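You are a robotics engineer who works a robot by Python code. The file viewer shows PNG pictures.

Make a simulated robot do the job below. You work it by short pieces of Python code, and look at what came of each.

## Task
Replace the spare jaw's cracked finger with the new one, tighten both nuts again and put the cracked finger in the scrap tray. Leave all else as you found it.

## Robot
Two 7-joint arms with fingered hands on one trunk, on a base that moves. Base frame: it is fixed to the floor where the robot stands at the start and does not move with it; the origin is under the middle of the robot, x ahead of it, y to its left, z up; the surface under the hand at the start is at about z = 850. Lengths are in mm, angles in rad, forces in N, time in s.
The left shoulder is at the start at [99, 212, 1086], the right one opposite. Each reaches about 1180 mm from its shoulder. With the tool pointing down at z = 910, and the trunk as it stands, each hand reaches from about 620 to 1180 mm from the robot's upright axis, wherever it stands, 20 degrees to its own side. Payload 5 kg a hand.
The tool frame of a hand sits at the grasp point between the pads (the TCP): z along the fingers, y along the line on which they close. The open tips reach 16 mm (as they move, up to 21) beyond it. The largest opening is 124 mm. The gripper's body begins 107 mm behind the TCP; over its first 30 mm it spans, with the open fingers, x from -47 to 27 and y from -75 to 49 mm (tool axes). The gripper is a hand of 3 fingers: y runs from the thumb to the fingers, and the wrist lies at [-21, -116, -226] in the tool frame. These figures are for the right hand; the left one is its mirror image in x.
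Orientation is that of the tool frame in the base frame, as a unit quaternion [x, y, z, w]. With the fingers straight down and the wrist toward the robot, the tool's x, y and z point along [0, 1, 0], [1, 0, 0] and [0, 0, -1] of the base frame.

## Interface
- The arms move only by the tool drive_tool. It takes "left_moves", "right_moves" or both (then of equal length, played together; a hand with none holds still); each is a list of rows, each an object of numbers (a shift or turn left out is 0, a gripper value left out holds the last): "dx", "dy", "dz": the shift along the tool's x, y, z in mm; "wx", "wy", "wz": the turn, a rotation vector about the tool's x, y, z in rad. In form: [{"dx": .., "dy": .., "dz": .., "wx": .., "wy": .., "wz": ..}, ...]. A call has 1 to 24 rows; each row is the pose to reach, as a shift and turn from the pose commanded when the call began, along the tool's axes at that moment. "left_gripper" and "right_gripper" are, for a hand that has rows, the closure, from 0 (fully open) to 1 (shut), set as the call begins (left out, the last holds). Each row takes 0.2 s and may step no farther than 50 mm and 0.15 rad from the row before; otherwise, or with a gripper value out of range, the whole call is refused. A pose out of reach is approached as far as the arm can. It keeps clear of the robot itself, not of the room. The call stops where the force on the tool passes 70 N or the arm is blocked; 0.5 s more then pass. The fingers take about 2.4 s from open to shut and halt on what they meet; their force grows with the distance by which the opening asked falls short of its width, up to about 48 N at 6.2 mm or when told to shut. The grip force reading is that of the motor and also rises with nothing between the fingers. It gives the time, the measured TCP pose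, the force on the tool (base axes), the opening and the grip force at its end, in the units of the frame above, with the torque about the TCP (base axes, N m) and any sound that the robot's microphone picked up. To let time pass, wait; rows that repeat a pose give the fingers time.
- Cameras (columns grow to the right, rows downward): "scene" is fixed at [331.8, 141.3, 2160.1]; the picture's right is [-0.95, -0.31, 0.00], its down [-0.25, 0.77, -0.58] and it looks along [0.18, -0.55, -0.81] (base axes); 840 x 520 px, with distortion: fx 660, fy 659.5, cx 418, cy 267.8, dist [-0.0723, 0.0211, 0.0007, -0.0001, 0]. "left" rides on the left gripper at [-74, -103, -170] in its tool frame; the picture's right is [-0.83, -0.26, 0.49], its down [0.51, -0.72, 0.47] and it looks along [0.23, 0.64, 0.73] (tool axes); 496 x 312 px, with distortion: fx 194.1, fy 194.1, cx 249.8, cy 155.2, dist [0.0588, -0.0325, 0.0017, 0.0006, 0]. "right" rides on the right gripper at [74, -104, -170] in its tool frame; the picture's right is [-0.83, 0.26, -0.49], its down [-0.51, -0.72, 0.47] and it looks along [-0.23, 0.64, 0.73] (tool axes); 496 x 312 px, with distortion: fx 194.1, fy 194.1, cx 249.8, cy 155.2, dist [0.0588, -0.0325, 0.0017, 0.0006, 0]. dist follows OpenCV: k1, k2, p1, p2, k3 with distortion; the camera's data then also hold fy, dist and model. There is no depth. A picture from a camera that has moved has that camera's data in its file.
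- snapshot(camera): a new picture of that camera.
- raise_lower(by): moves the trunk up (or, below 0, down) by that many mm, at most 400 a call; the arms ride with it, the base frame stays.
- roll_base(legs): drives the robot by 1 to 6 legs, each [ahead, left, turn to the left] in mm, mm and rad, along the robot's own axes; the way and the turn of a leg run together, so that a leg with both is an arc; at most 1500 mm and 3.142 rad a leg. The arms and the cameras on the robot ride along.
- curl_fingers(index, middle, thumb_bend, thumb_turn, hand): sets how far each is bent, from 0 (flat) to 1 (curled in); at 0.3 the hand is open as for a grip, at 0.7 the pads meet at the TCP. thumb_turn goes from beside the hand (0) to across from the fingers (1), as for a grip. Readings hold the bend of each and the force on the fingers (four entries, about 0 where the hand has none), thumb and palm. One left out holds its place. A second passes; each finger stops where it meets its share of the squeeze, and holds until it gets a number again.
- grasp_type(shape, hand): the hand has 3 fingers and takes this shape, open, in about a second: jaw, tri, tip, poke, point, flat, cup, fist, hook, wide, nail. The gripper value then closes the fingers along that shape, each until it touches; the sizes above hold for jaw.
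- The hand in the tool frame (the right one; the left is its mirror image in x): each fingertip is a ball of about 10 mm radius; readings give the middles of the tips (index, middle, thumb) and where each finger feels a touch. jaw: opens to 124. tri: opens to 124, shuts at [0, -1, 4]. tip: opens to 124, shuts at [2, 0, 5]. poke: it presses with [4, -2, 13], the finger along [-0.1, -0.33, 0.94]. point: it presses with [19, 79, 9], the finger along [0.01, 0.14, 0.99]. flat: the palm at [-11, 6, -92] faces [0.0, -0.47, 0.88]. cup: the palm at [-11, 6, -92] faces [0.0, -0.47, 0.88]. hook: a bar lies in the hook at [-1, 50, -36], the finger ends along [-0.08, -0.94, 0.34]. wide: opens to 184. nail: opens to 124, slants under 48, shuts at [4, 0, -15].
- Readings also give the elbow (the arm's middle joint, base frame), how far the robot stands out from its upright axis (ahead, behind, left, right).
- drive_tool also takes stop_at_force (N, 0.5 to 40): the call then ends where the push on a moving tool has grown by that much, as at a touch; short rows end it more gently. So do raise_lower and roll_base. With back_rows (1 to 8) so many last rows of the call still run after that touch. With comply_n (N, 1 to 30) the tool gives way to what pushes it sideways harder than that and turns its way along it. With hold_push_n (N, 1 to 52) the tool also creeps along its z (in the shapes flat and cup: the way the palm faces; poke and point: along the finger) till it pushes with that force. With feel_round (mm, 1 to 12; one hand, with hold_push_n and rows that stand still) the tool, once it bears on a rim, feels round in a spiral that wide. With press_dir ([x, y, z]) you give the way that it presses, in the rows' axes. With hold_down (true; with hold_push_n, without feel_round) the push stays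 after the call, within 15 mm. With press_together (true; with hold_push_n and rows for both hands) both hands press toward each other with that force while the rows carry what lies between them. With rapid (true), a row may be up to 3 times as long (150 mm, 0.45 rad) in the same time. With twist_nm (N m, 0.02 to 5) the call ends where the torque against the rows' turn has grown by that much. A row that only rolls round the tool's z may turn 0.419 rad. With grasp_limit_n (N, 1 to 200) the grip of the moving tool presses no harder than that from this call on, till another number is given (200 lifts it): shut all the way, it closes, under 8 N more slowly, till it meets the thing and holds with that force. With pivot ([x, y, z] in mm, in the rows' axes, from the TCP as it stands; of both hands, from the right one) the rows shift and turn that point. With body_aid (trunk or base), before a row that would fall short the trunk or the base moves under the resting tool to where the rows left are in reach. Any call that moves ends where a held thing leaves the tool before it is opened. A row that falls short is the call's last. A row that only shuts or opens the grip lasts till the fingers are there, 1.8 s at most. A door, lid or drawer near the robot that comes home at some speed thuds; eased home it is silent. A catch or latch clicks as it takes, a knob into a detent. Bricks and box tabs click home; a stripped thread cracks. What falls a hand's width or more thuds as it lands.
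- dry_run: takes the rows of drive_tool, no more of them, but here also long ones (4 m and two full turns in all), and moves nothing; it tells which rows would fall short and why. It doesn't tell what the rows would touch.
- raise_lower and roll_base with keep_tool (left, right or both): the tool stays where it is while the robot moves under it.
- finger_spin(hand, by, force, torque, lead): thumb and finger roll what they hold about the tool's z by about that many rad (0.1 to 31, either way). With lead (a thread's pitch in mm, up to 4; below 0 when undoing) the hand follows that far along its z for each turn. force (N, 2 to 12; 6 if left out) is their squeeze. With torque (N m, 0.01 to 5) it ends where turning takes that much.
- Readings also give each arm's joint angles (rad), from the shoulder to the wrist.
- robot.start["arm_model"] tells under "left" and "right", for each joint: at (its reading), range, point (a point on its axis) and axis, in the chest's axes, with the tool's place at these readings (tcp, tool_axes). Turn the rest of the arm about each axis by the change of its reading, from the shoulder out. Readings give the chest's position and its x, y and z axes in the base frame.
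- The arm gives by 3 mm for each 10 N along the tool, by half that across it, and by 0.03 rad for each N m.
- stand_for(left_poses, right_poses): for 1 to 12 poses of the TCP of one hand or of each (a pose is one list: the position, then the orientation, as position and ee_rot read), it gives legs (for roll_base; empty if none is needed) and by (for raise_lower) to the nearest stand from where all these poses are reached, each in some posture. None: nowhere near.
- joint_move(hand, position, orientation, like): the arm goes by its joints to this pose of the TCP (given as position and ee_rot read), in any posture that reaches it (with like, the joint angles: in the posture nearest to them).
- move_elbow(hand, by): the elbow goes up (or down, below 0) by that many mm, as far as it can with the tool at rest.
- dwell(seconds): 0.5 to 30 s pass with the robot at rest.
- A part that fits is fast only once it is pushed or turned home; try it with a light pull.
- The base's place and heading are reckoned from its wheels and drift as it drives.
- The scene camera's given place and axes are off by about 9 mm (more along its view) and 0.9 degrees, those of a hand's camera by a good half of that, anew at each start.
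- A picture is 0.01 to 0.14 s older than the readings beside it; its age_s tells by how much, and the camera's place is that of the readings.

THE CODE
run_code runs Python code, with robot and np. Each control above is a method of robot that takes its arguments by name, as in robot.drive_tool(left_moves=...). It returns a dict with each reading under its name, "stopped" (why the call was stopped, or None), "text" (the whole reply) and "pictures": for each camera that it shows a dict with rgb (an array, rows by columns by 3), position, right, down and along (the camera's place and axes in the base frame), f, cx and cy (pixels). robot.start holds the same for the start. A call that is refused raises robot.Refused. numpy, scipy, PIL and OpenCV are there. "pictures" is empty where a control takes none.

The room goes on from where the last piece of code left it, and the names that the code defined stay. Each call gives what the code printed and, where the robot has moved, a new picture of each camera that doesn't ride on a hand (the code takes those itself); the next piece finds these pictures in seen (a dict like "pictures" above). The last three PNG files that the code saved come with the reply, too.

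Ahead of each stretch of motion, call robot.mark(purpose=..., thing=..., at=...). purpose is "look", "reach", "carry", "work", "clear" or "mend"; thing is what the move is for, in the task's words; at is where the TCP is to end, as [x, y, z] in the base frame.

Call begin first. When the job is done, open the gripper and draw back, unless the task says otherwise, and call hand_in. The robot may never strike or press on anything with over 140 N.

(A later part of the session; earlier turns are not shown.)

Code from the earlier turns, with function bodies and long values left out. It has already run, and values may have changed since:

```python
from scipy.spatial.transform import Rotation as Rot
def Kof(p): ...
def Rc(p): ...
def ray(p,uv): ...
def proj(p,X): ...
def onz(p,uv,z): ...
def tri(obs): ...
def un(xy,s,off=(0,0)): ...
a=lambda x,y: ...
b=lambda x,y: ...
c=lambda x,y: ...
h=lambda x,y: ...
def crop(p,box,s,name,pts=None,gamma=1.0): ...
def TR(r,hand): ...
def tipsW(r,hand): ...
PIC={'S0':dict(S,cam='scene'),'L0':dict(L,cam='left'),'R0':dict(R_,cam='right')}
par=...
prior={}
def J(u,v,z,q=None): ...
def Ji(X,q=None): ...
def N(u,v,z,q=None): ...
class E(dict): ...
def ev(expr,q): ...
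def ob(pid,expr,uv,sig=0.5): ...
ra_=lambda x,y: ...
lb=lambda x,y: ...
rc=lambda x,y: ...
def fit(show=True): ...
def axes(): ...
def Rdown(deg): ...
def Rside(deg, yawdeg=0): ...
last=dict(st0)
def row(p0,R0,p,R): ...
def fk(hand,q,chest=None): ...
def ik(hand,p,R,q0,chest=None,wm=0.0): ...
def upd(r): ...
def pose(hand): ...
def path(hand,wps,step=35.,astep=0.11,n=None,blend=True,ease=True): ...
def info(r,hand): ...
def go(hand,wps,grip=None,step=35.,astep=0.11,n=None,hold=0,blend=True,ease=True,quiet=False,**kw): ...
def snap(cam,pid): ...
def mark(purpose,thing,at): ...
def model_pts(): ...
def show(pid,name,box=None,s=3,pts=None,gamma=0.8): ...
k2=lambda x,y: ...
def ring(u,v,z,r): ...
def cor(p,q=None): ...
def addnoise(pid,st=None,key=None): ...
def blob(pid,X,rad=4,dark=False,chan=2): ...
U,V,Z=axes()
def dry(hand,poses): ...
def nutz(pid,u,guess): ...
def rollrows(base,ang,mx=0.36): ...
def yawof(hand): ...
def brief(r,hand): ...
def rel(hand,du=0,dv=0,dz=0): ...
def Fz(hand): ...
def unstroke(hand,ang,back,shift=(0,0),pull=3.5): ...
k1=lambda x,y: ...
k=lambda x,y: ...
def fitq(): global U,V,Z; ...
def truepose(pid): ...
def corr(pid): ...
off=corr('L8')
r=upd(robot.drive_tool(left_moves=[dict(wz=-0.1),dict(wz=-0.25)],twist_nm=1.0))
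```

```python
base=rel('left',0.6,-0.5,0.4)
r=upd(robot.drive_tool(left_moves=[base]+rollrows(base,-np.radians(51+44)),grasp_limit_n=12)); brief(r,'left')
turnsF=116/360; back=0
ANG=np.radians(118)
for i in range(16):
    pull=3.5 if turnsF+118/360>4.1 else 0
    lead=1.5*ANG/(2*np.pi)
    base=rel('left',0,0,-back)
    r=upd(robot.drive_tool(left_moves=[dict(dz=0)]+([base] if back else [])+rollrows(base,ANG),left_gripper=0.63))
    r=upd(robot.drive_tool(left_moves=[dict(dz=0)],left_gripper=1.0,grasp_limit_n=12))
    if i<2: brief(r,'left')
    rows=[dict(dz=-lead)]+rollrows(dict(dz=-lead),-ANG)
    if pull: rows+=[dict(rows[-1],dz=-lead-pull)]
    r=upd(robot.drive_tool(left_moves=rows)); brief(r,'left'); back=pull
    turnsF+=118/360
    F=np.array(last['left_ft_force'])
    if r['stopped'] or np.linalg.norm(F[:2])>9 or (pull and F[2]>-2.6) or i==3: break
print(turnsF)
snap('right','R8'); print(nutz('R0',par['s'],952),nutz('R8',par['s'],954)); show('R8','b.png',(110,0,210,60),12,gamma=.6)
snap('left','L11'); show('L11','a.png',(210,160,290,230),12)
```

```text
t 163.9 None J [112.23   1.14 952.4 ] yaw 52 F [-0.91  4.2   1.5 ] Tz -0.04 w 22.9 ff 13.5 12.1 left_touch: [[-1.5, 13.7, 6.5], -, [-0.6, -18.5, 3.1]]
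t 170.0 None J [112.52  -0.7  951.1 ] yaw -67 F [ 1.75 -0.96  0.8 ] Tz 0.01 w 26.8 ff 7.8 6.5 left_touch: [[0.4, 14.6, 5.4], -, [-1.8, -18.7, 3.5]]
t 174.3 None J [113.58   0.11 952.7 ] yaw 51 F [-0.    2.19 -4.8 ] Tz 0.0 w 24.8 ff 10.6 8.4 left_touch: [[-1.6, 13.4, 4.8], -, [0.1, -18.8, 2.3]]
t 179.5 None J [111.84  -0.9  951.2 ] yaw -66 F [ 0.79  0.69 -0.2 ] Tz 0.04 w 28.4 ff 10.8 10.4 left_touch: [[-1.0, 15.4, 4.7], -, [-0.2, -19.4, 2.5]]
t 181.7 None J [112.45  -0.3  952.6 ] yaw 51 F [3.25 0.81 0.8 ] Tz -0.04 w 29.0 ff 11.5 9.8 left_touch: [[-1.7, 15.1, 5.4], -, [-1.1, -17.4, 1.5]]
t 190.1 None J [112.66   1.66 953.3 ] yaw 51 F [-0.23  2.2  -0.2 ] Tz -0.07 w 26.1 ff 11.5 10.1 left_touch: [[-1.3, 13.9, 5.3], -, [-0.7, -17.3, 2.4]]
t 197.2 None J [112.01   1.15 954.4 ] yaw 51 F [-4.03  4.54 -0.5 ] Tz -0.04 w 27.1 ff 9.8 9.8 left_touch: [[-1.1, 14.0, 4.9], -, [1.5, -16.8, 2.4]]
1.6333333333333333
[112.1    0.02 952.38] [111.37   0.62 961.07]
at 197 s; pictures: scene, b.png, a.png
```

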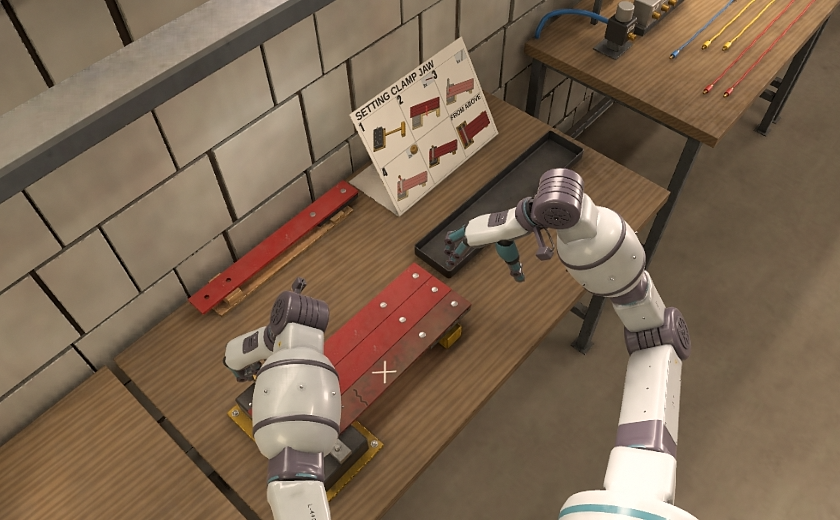

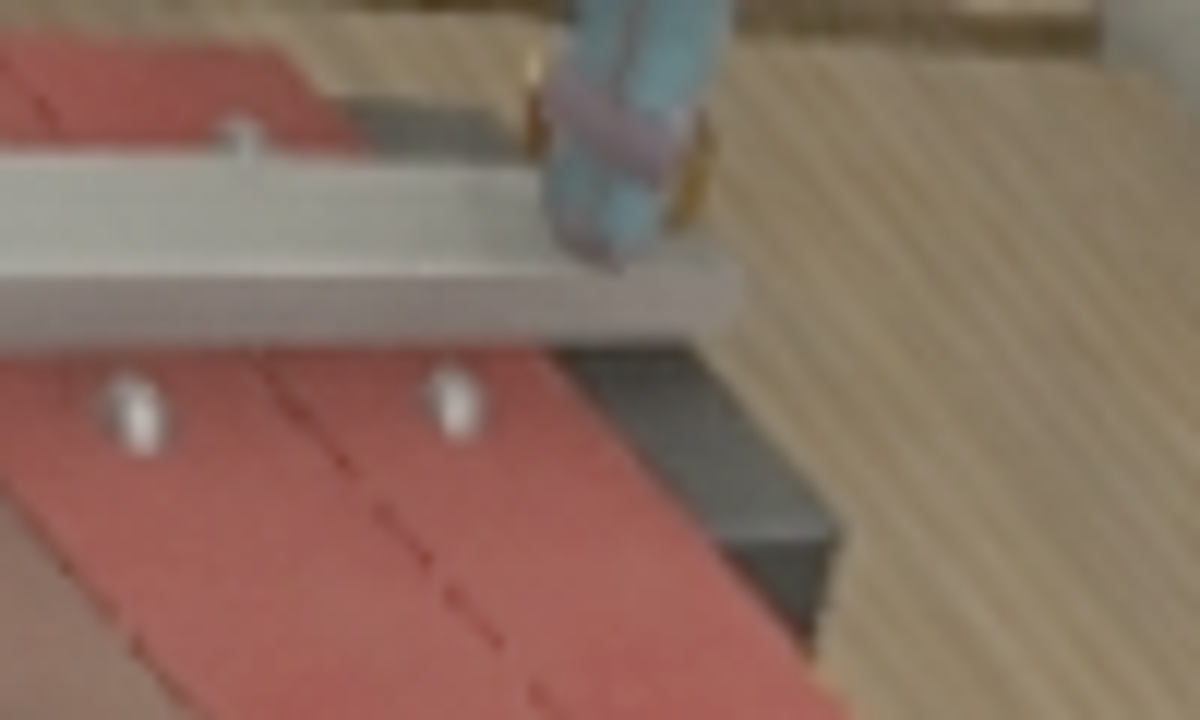

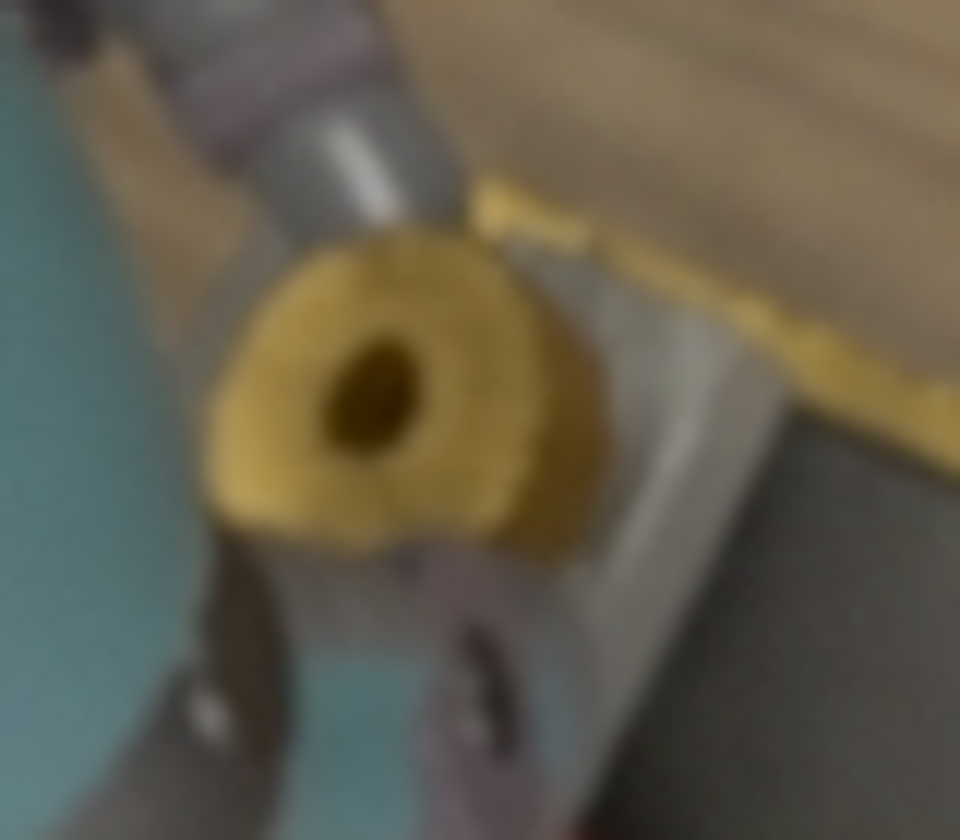

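```python
def intool(pid,uv,zt):
    p=PIC[pid]; q=dict(p); q.pop('nz',None); o,d=ray(cor(q),uv); t,R=TR(p['st'],p['cam']); o=R.T@(o-t); d=R.T@d; return o+d*(zt-o[2])/d[2]
def nuthole(pid,uv0=(241,192),rad=5.5):
    g=-PIC[pid]['rgb'][:,:,0].astype(float); c0=np.array(uv0,float); yy,xx=np.mgrid[0:g.shape[0],0:g.shape[1]]
    for it in range(6):
        d=np.hypot(xx-c0[0],yy-c0[1]); bg=np.median(g[(d>rad)&(d<rad+2)]); m=d<=rad
        w=np.clip(g[m]-bg,0,None); w=np.clip(w,0,0.7*w.max()); w=np.clip(w-0.4*w.max(),0,None); c0=np.array([(xx[m]*w).sum(),(yy[m]*w).sum()])/w.sum()
    return c0
for pid in('L4','L6','L7','L9','L10','L11'): print(pid,nuthole(pid),intool(pid,nuthole(pid),-4.0))
back=1.2
for i in range(14):
    pull=3.5 if turnsF+118/360>4.1 else 0
    base=rel('left',0,0,-back)
    r=upd(robot.drive_tool(left_moves=[dict(dz=0)]+([base] if back else [])+rollrows(base,ANG),left_gripper=0.63))
    r=upd(robot.drive_tool(left_moves=[dict(dz=0)],left_gripper=1.0,grasp_limit_n=12))
    rows=[dict(dz=-lead)]+rollrows(dict(dz=-lead),-ANG)
    if pull: rows+=[dict(rows[-1],dz=-lead-pull)]
    r=upd(robot.drive_tool(left_moves=rows)); brief(r,'left'); back=pull
    turnsF+=118/360
    snap('left','Lt'); print(round(turnsF,2),intool('Lt',nuthole('Lt'),-4.0))
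    F=np.array(last['left_ft_force'])
    if r['stopped'] or np.linalg.norm(F[:2])>10 or (pull and F[2]>-2.6) or last['left_width']<15: break
show('Lt','a.png',(210,160,290,230),12)
snap('right','R8'); show('R8','b.png',(110,0,210,60),12,gamma=.6)
```

```text
L4 [239.82 190.69] [ 0.53  2.3  -4.  ]
L6 [241.14 190.88] [-1.39  1.42 -4.  ]
L7 [241.11 190.63] [-0.34  0.73 -4.  ]
L9 [241.03 192.52] [ 1.19 -1.33 -4.  ]
L10 [241.01 192.55] [ 0.42 -0.88 -4.  ]
L11 [240.69 193.03] [-1.41 -2.43 -4.  ]
t 204.6 None J [113.21  -0.28 954.2 ] yaw 51 F [0.26 2.09 2.5 ] Tz -0.02 w 28.6 ff 11.2 9.5 left_touch: [[-0.8, 14.3, 3.8], -, [-0.9, -18.2, 3.0]]
1.96 [ 1.96 -0.67 -4.  ]
t 212.6 None J [112.43   0.46 952.8 ] yaw 51 F [-0.3   2.61  0.8 ] Tz 0.0 w 26.8 ff 10.2 8.8 left_touch: [[-2.5, 13.7, 4.9], -, [0.3, -16.0, 2.4]]
2.29 [ 0.72 -1.83 -4.  ]
t 219.9 None J [111.1    0.74 954.9 ] yaw 52 F [-3.03  1.6  -0.4 ] Tz -0.03 w 27.3 ff 10.5 11.9 left_touch: [[-1.1, 13.4, 4.7], -, [-2.4, -17.6, 3.2]]
2.62 [-0.97 -0.14 -4.  ]
t 226.8 None J [111.26   0.38 954.8 ] yaw 51 F [-3.45  3.27  0.5 ] Tz -0.02 w 26.1 ff 10.2 9.7 left_touch: [[-1.5, 13.3, 5.6], -, [0.4, -17.1, 3.4]]
2.94 [ 0.23 -0.47 -4.  ]
t 234.3 None J [112.98   0.71 954.5 ] yaw 51 F [-1.59  2.79  0.1 ] Tz -0.06 w 22.8 ff 11.6 11.9 left_touch: [[0.5, 15.1, 5.8], -, [-0.5, -18.2, 3.5]]
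3.27 [ 0.76 -0.76 -4.  ]
t 241.5 None J [112.76   0.94 955.8 ] yaw 51 F [-4.43  4.47 -0.7 ] Tz 0.0 w 25.5 ff 10.5 9.9 left_touch: [[-0.7, 14.8, 5.6], -, [2.5, -17.1, 2.7]]
3.6 [ 1.08 -2.75 -4.  ]
t 248.9 None J [111.69   0.9  957.1 ] yaw 52 F [-2.7   1.85 -0.5 ] Tz -0.03 w 27.8 ff 9.4 10.9 left_touch: [[0.0, 14.3, 5.1], -, [0.0, -18.2, 2.2]]
3.93 [-0.49 -0.38 -4.  ]
t 256.1 None J [113.05   1.29 956.8 ] yaw 51 F [-2.14  3.53 -5.5 ] Tz -0.06 w 27.7 ff 9.9 8.6 left_touch: [[-1.8, 14.1, 5.5], -, [0.8, -17.4, 3.4]]
4.26 [-0.6  -4.11 -4.  ]
t 264.5 None J [111.72  -0.63 956.9 ] yaw 51 F [-4.34  2.32 -3.3 ] Tz -0.06 w 26.9 ff 8.3 11.1 left_touch: [[0.4, 14.1, 4.4], -, [-0.8, -18.2, 2.4]]
4.58 [ 0.45 -0.74 -4.  ]
t 272.6 None J [111.21   1.23 958.3 ] yaw 51 F [-4.68  2.82 -6.7 ] Tz -0.03 w 26.0 ff 9.7 11.1 left_touch: [[-1.8, 14.1, 5.4], -, [0.9, -17.1, 3.6]]
4.91 [-0.55 -0.08 -4.  ]
t 281.3 None J [112.77  -1.25 961.2 ] yaw 51 F [0.73 0.33 0.1 ] Tz 0.0 w 26.1 ff 10.6 10.3 left_touch: [[-1.4, 14.6, 4.8], -, [-1.7, -17.1, 3.3]]
5.24 [-1.96 -0.69 -4.  ]
at 281 s; pictures: scene, a.png, b.png
```

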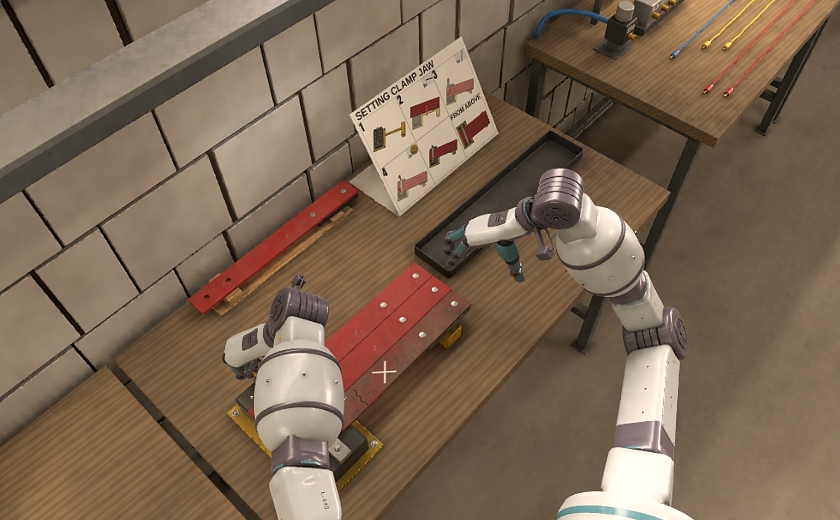

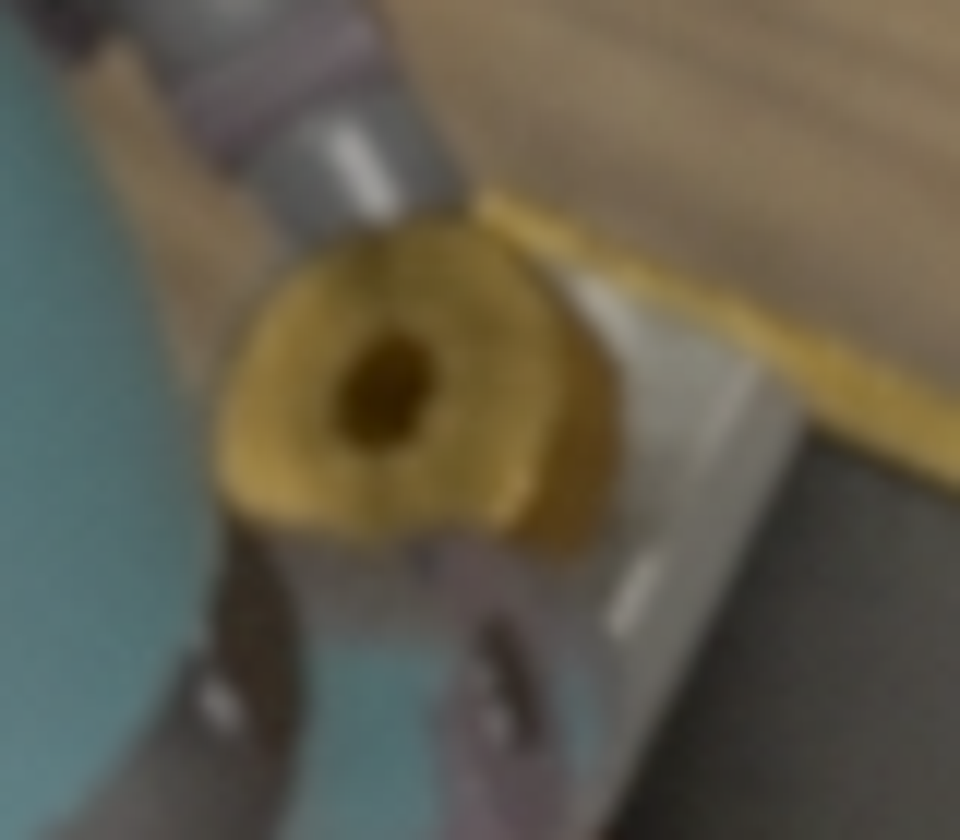

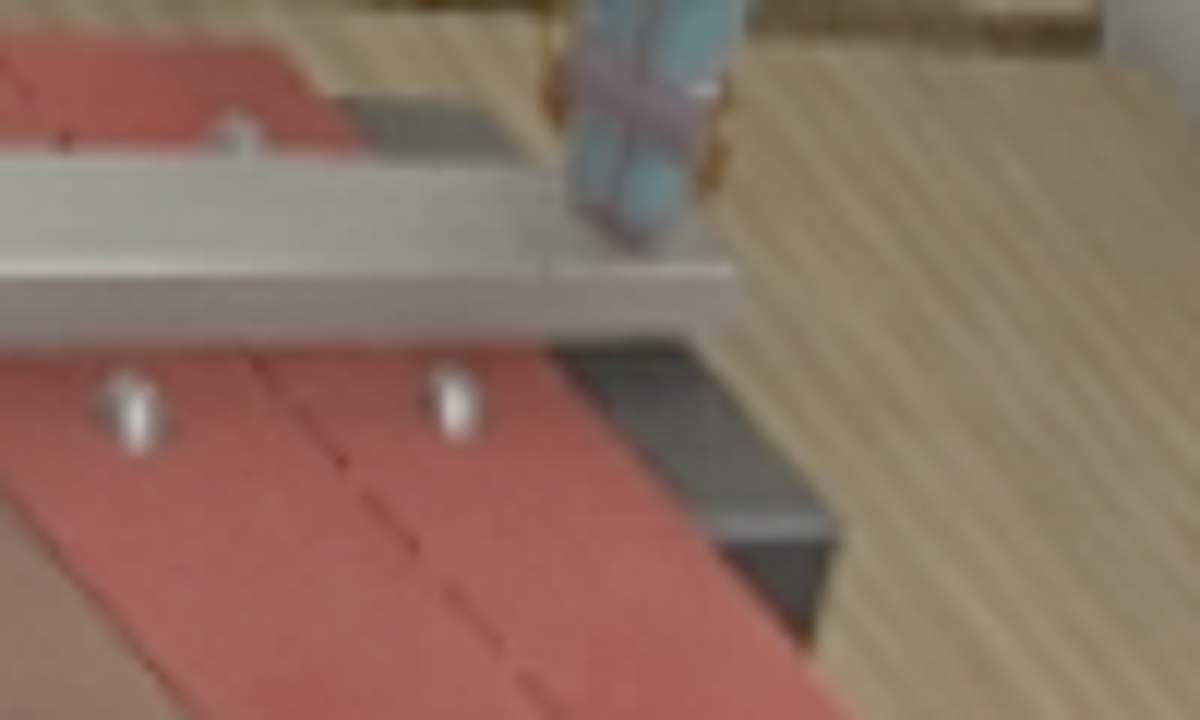

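```python
def camtool(cam):
    ts=[];Rs=[]
    for k,p in PIC.items():
        if p['cam']==cam and 'st' in p:
            t,R=TR(p['st'],cam); ts.append(R.T@(p['position']-t)); Rs.append(R.T@Rc(p).T)
    return np.mean(ts,0),np.std(ts,0),Rot.from_matrix(np.array(Rs)).mean().as_matrix()
for cam in('left','right'): print(*camtool(cam)[:2])
mark('carry','far nut',J(45,135,868))
p0,R0=pose('left')
r=go('left',[(p0+Z*14,None)],n=2,ease=False,quiet=True); brief(r,'left'); assert Fz('left')>-2.5
r=go('left',[(J(108,10,990),Rdown(45)),(J(70,90,985),Rdown(18)),(J(45,135,950),Rdown(0)),(J(45,135,876),Rdown(0))])
r=go('left',[(J(45,135,862),Rdown(0))],n=6,ease=False,stop_at_force=2.5)
snap('left','L12'); show('L12','a.png')
```

```text
[ -73.62 -103.09 -170.99] [0.79 0.98 0.84]
[  73.33 -102.43 -169.85] [0.59 1.18 0.37]
t 282.2 None J [112.88  -0.54 974.5 ] yaw 51 F [-1.08 -0.27 -1.5 ] Tz 0.02 w 25.7 ff 6.3 6.3 left_touch: [[-0.7, 14.5, 4.7], -, [-2.2, -17.6, 3.2]]
left t 285.1 stop: None J [ 44.16 134.99 875.7 ] z_J [0.004, 0.002, -1.0] y_J [1.0, 0.001, 0.004]
   F [-0.32  0.95 -0.5 ] T [-0.01 -0.    0.03] w 26.0 g 12.4 bend [0.62, 1.0, 0.6, 1.0] ff [11.0, 0.0, 0.1, 0.1, 11.0, 0.0]
   tips [[-2.0, 20.9, 4.8], [13.0, -2.8, -71.3], [0.4, -25.3, 2.7]] q [2.321, 0.234, -1.614, 1.503, 1.147, -1.145, 0.958] chest [89.1, -0.2, 1070.4]
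   >> left_touch: [[-1.3, 15.0, 4.6], -, [-0.8, -16.2, 3.6]]
   >> left joints allow a turn about the tool's z of: [2.094, -2.269]
left t 286.8 stop: stopped in row 6 (left hand): the force on the tool changed by as much as was asked; the commanded pose now lies on the row's line, as far along as the tool got J [ 43.75 134.69 869.  ] z_J [0.006, 0.001, -1.0] y_J [1.0, 0.001, 0.006]
   F [ 0.7  -0.34  0.5 ] T [-0.03 -0.03  0.  ] w 26.3 g 11.9 bend [0.62, 1.0, 0.6, 1.0] ff [11.0, 0.0, 0.0, 0.1, 11.2, 0.0]
   tips [[-2.0, 20.9, 4.8], [13.0, -2.8, -71.3], [0.4, -25.3, 2.7]] q [2.311, 0.236, -1.614, 1.504, 1.134, -1.141, 0.963] chest [89.0, -0.2, 1070.3]
   >> left_touch: [[-1.2, 14.4, 4.8], -, [-0.4, -16.6, 3.5]]
   >> left joints allow a turn about the tool's z of: [2.094, -2.269]
   >> stopped in row 6 (left hand): the force on the tool changed by as much as was asked; the commanded pose now lies on the row's line, as far along as the tool got
at 287 s; pictures: scene, a.png
```

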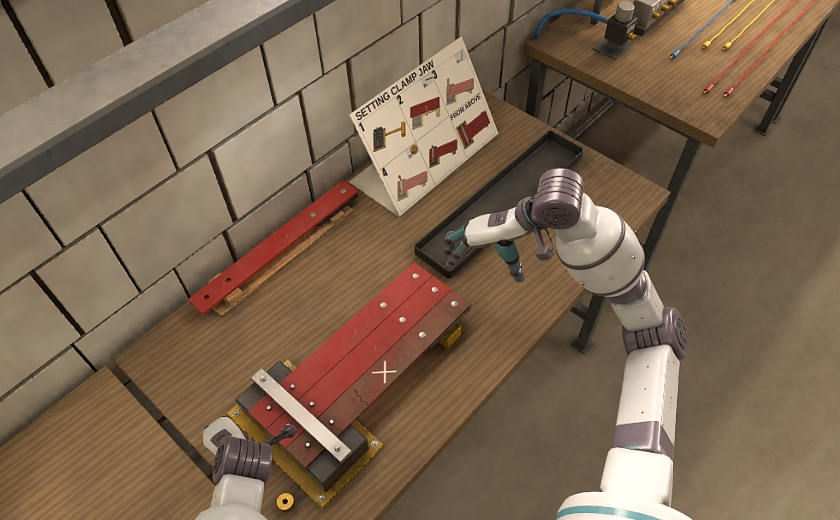

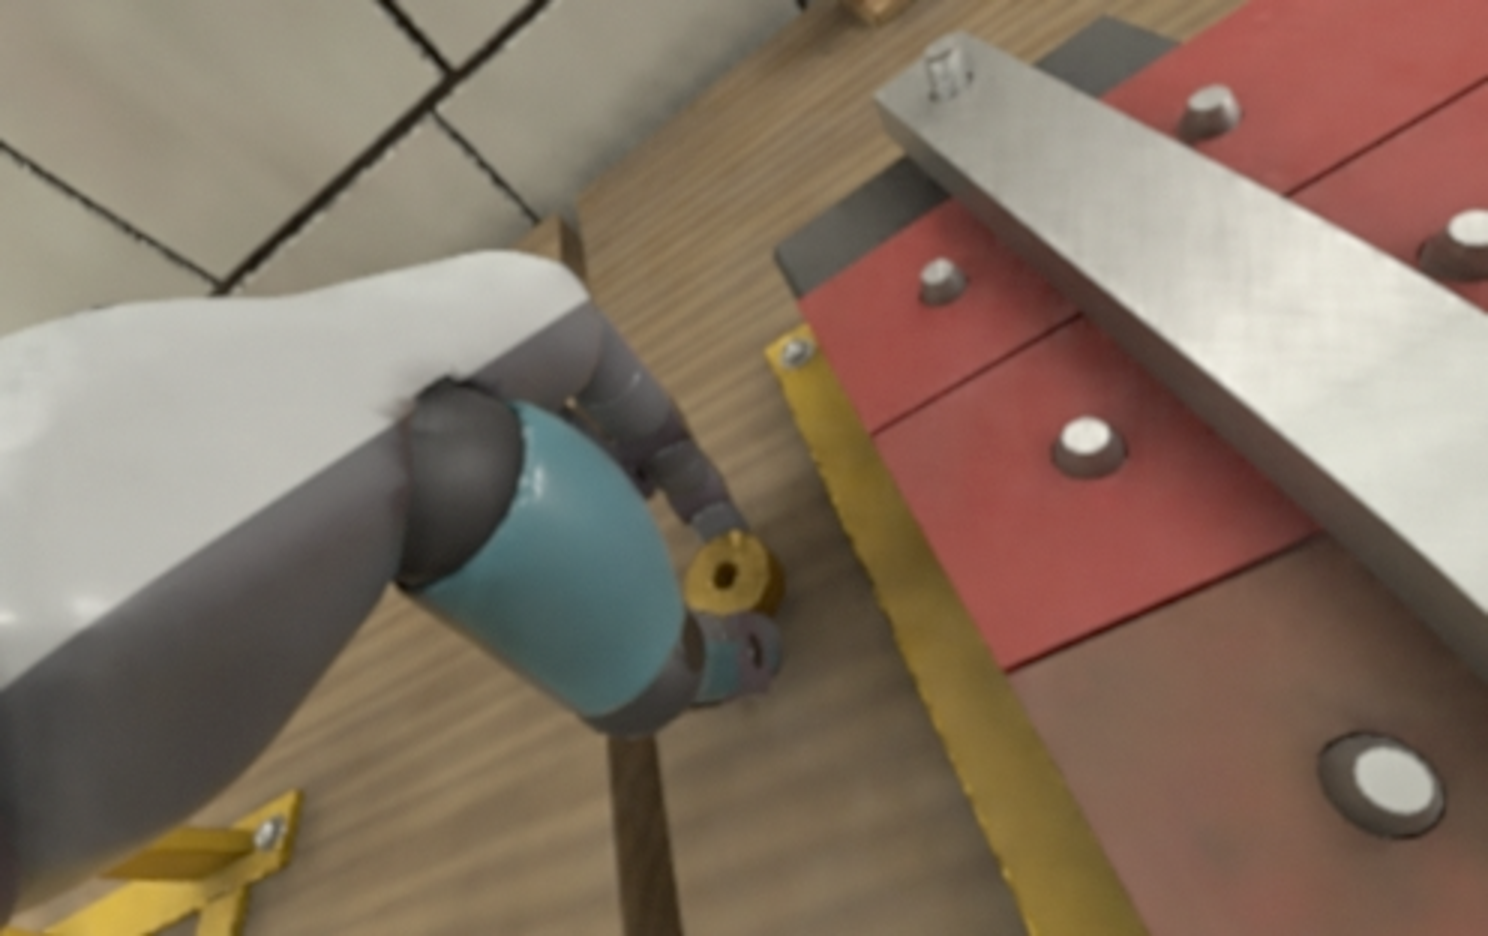

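```python
CT={cam:(np.array(v,float),camtool(cam)[2]) for cam,v in(('left',[-73.8,-103.2,-170.5]),('right',[73.8,-103.5,-170.2]))}
def rawtcp(pid):
    p=PIC[pid]; t,Rct=CT[p['cam']]; R=Rc(p).T@Rct.T; return p['position']-R@t,R
def truepose(pid):
    p=PIC[pid]; t,R=rawtcp(pid); k=p['nz']; e=np.array([par[f'{k}_{i}'] for i in range(6)]); Re=Rot.from_rotvec(e[3:]/1000).as_matrix()
    return p['tcp']+Re@(t-p['tcp'])+e[:3],Re@R
def toolray(pid,uv):
    q=dict(PIC[pid]); q.pop('nz',None); o,d=ray(cor(q),uv); t,R=rawtcp(pid); return R.T@(o-t),R.T@d
def intool(pid,uv,zt):
    o,d=toolray(pid,uv); return o+d*(zt-o[2])/d[2]
nutB=pose('left')
mark('clear','far nut',J(45,135,960))
r=upd(robot.drive_tool(left_moves=[dict(dz=0),dict(dz=-15),dict(dz=-45),dict(dz=-80),dict(dz=-95)],left_gripper=0.58))
snap('left','L13')
mark('reach','clamp bar',J(23,0,933))
r=upd(robot.grasp_type(shape='jaw',hand='left'))
r=go('left',[(J(35,70,985),Rdown(-45)),(J(23,0,965),Rdown(-90))],grip=0.66,astep=0.13)
snap('left','L14'); show('L14','a.png',pts=np.r_[model_pts()[1],tipsW(last,'left')]); show('L13','b.png')
```

```text
left t 293.6 stop: None J [ 23.55   1.66 963.9 ] z_J [0.0, -0.002, -1.0] y_J [0.003, -1.0, 0.002]
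   F [0.77 0.24 0.  ] T [-0.02 -0.01  0.03] w 40.1 g 0.1 bend [0.57, 0.57, 0.58, 1.0] ff [0.0, 0.0, 0.0, 0.1, 0.0, 0.0]
   tips [[-8.6, 30.1, 5.0], [16.2, 30.2, 4.8], [0.7, -32.0, 3.9]] q [2.265, -0.068, -1.316, 0.958, 1.988, -1.419, -0.951] chest [88.3, 0.7, 1074.0]
   >> left joints allow a turn about the tool's z of: [0.524, -3.142]
at 294 s; pictures: scene, a.png, b.png
```

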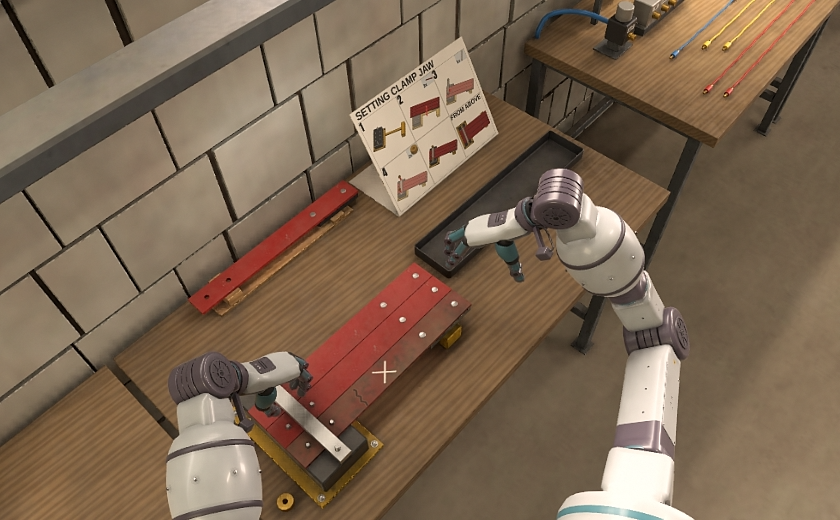

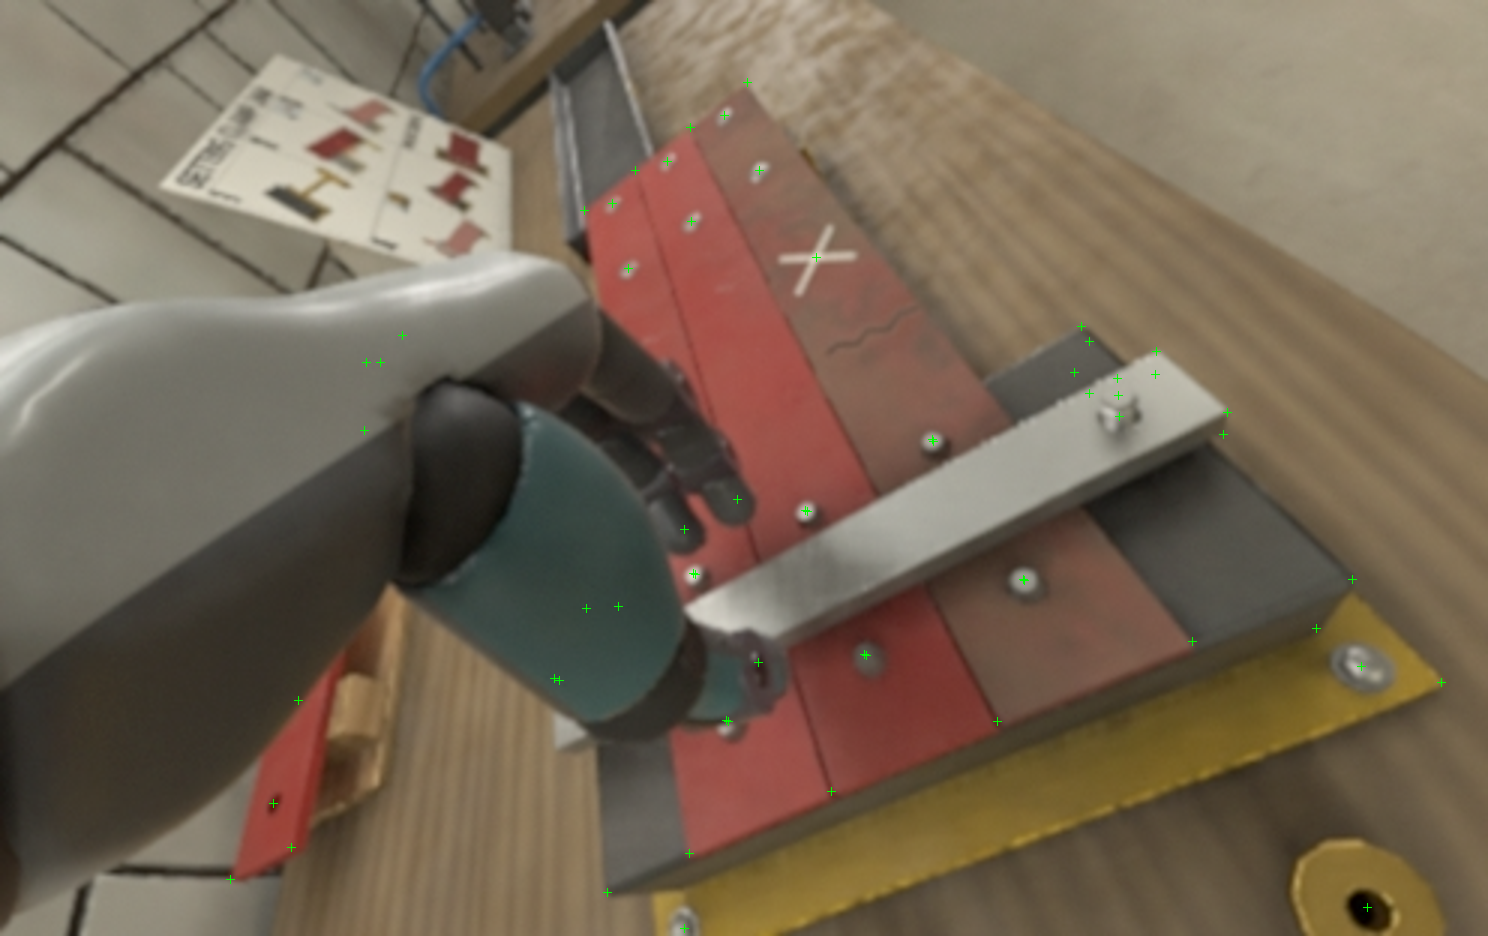

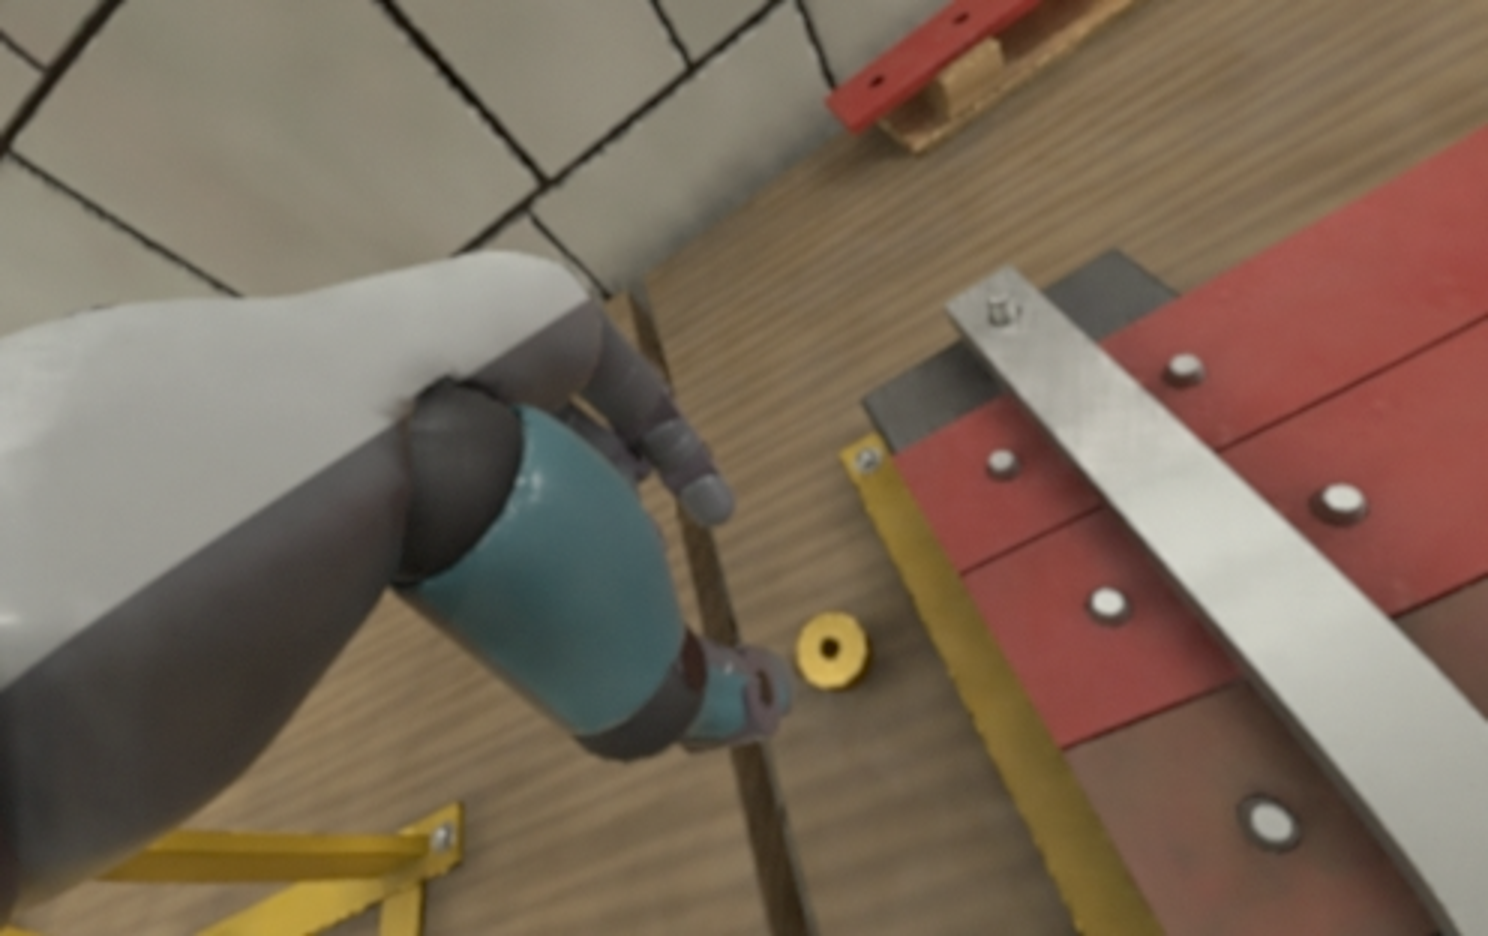

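```python
r=go('left',[(J(22.5,-0.5,942),Rdown(-90))],n=2,ease=False,quiet=True)
r=go('left',[(J(22.5,-0.5,928),Rdown(-90))],n=6,ease=False,stop_at_force=3)
```

```text
left t 296.7 stop: stopped in row 6 (left hand): the force on the tool changed by as much as was asked; the commanded pose now lies on the row's line, as far along as the tool got J [ 22.25  -0.57 935.3 ] z_J [0.002, 0.0, -1.0] y_J [-0.003, -1.0, -0.0]
   F [ 0.92 -0.57  0.4 ] T [-0.04 -0.02 -0.01] w 40.1 g 0.1 bend [0.57, 0.57, 0.58, 1.0] ff [0.0, 0.0, 0.0, 0.0, 0.3, 0.1]
   tips [[-8.6, 30.1, 5.0], [16.2, 30.2, 4.8], [0.7, -32.0, 3.9]] q [2.309, -0.051, -1.463, 0.981, 2.114, -1.332, -0.991] chest [89.7, 0.1, 1069.8]
   >> left_touch: [-, -, [-4.4, -36.6, 16.9]]
   >> left joints allow a turn about the tool's z of: [0.698, -3.142]
   >> stopped in row 6 (left hand): the force on the tool changed by as much as was asked; the commanded pose now lies on the row's line, as far along as the tool got
at 297 s; pictures: scene
```

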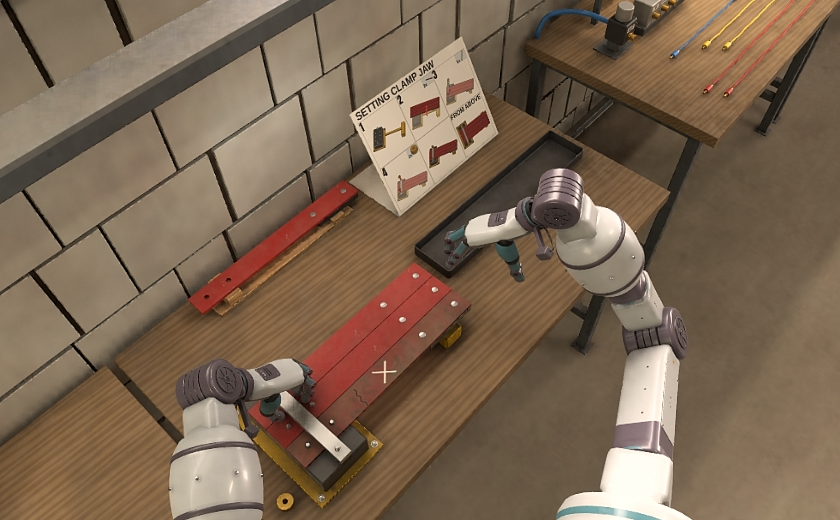

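```python
mark('carry','clamp bar',J(23,0,975))
r=upd(robot.drive_tool(left_moves=[dict(dz=0)]*6,left_gripper=1.0,grasp_limit_n=20,hold_push_n=5)); info(r,'left')
snap('left','L15'); snap('right','R9')
show('L15','a.png',(190,110,430,280),5,pts=tipsW(last,'left')); show('R9','b.png',(60,0,190,70),10,pts=tipsW(last,'left'),gamma=.6)
```

```text
left t 299.2 stop: None J [ 22.34  -0.75 935.  ] z_J [0.0, 0.0, -1.0] y_J [-0.003, -1.0, 0.0]
   F [-0.69  0.79  3.6 ] T [ 0.03  0.05 -0.03] w 24.2 g 20.0 bend [0.62, 0.62, 0.62, 1.0] ff [13.0, 6.0, 0.0, 0.0, 21.1, 0.1]
   tips [[-8.4, 22.4, 5.3], [15.9, 22.1, 5.4], [0.0, -22.9, 3.0]] q [2.306, -0.052, -1.461, 0.977, 2.11, -1.333, -0.993] chest [89.4, 0.3, 1069.8]
   >> left_mean force: [0.14, 0.98, 4.98]
   >> left_touch: [[-9.3, 16.4, 6.2], [16.1, 14.5, 4.2], [-0.3, -17.3, 5.1]]
   >> right_mean force: [0.25, -0.13, -0.18]
   >> left joints allow a turn about the tool's z of: [0.698, -3.142]
at 299 s; pictures: scene, a.png, b.png
```

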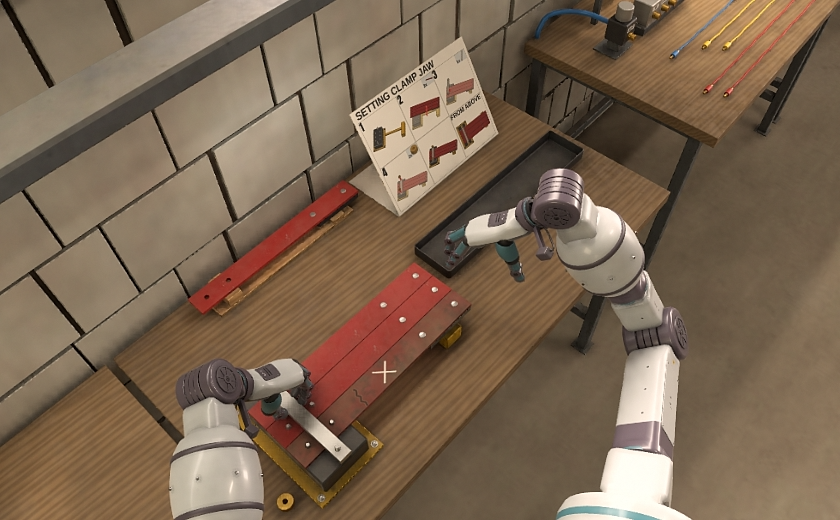

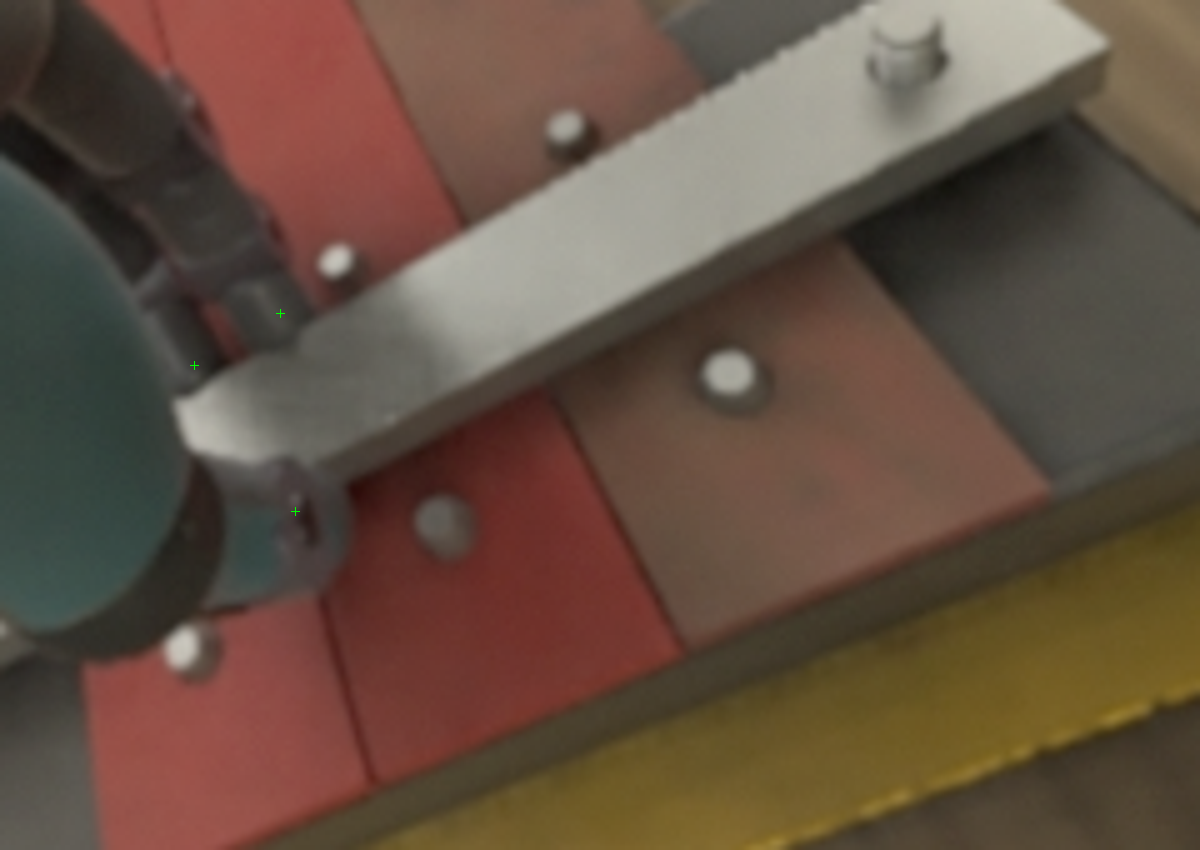

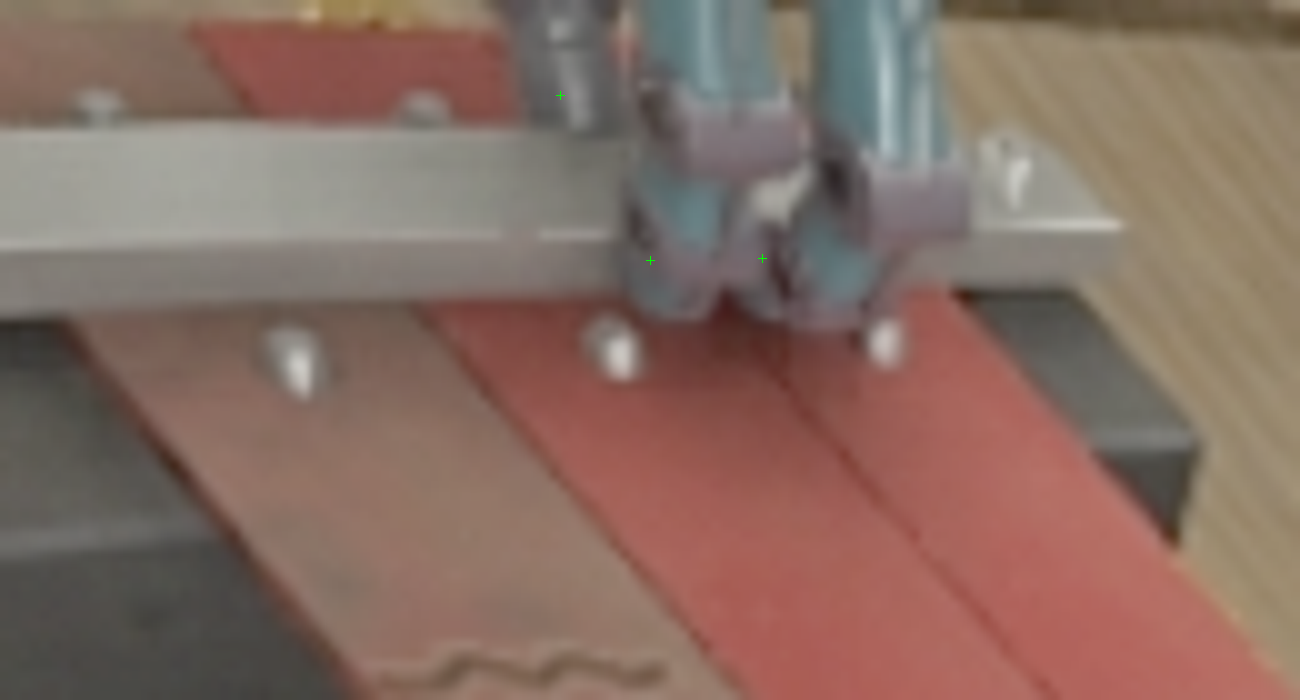

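```python
r=upd(robot.drive_tool(left_moves=[dict(dz=-2),dict(dz=-5),dict(dz=-8),dict(dz=-8),dict(dz=-8)])); info(r,'left')
snap('left','L16'); snap('right','R10')
show('L16','a.png',(190,110,430,280),5,pts=tipsW(last,'left')); show('R10','b.png',(10,0,190,70),8,gamma=.6); show('R9','c.png',(10,0,190,70),8,gamma=.6)
```

```text
left t 300.3 stop: None J [ 23.04  -1.1  937.2 ] z_J [0.0, 0.0, -1.0] y_J [-0.005, -1.0, 0.0]
   F [-2.43  0.77 -6.4 ] T [ 0.01 -0.03 -0.03] w 24.0 g 20.2 bend [0.62, 0.62, 0.62, 1.0] ff [10.3, 6.6, 0.0, 0.0, 17.2, 0.0]
   tips [[-8.4, 22.4, 5.3], [15.9, 22.1, 5.4], [0.0, -22.9, 3.0]] q [2.307, -0.054, -1.454, 0.976, 2.108, -1.339, -0.991] chest [90.1, 0.0, 1069.7]
   >> left_mean force: [-1.31, 0.74, -6.79]
   >> left_touch: [[-7.9, 15.6, 5.2], [16.8, 15.2, 5.6], [-0.6, -15.6, 4.2]]
   >> right_mean force: [0.5, -0.21, -0.3]
   >> left joints allow a turn about the tool's z of: [0.698, -3.142]
at 300 s; pictures: scene, a.png, b.png, c.png
```

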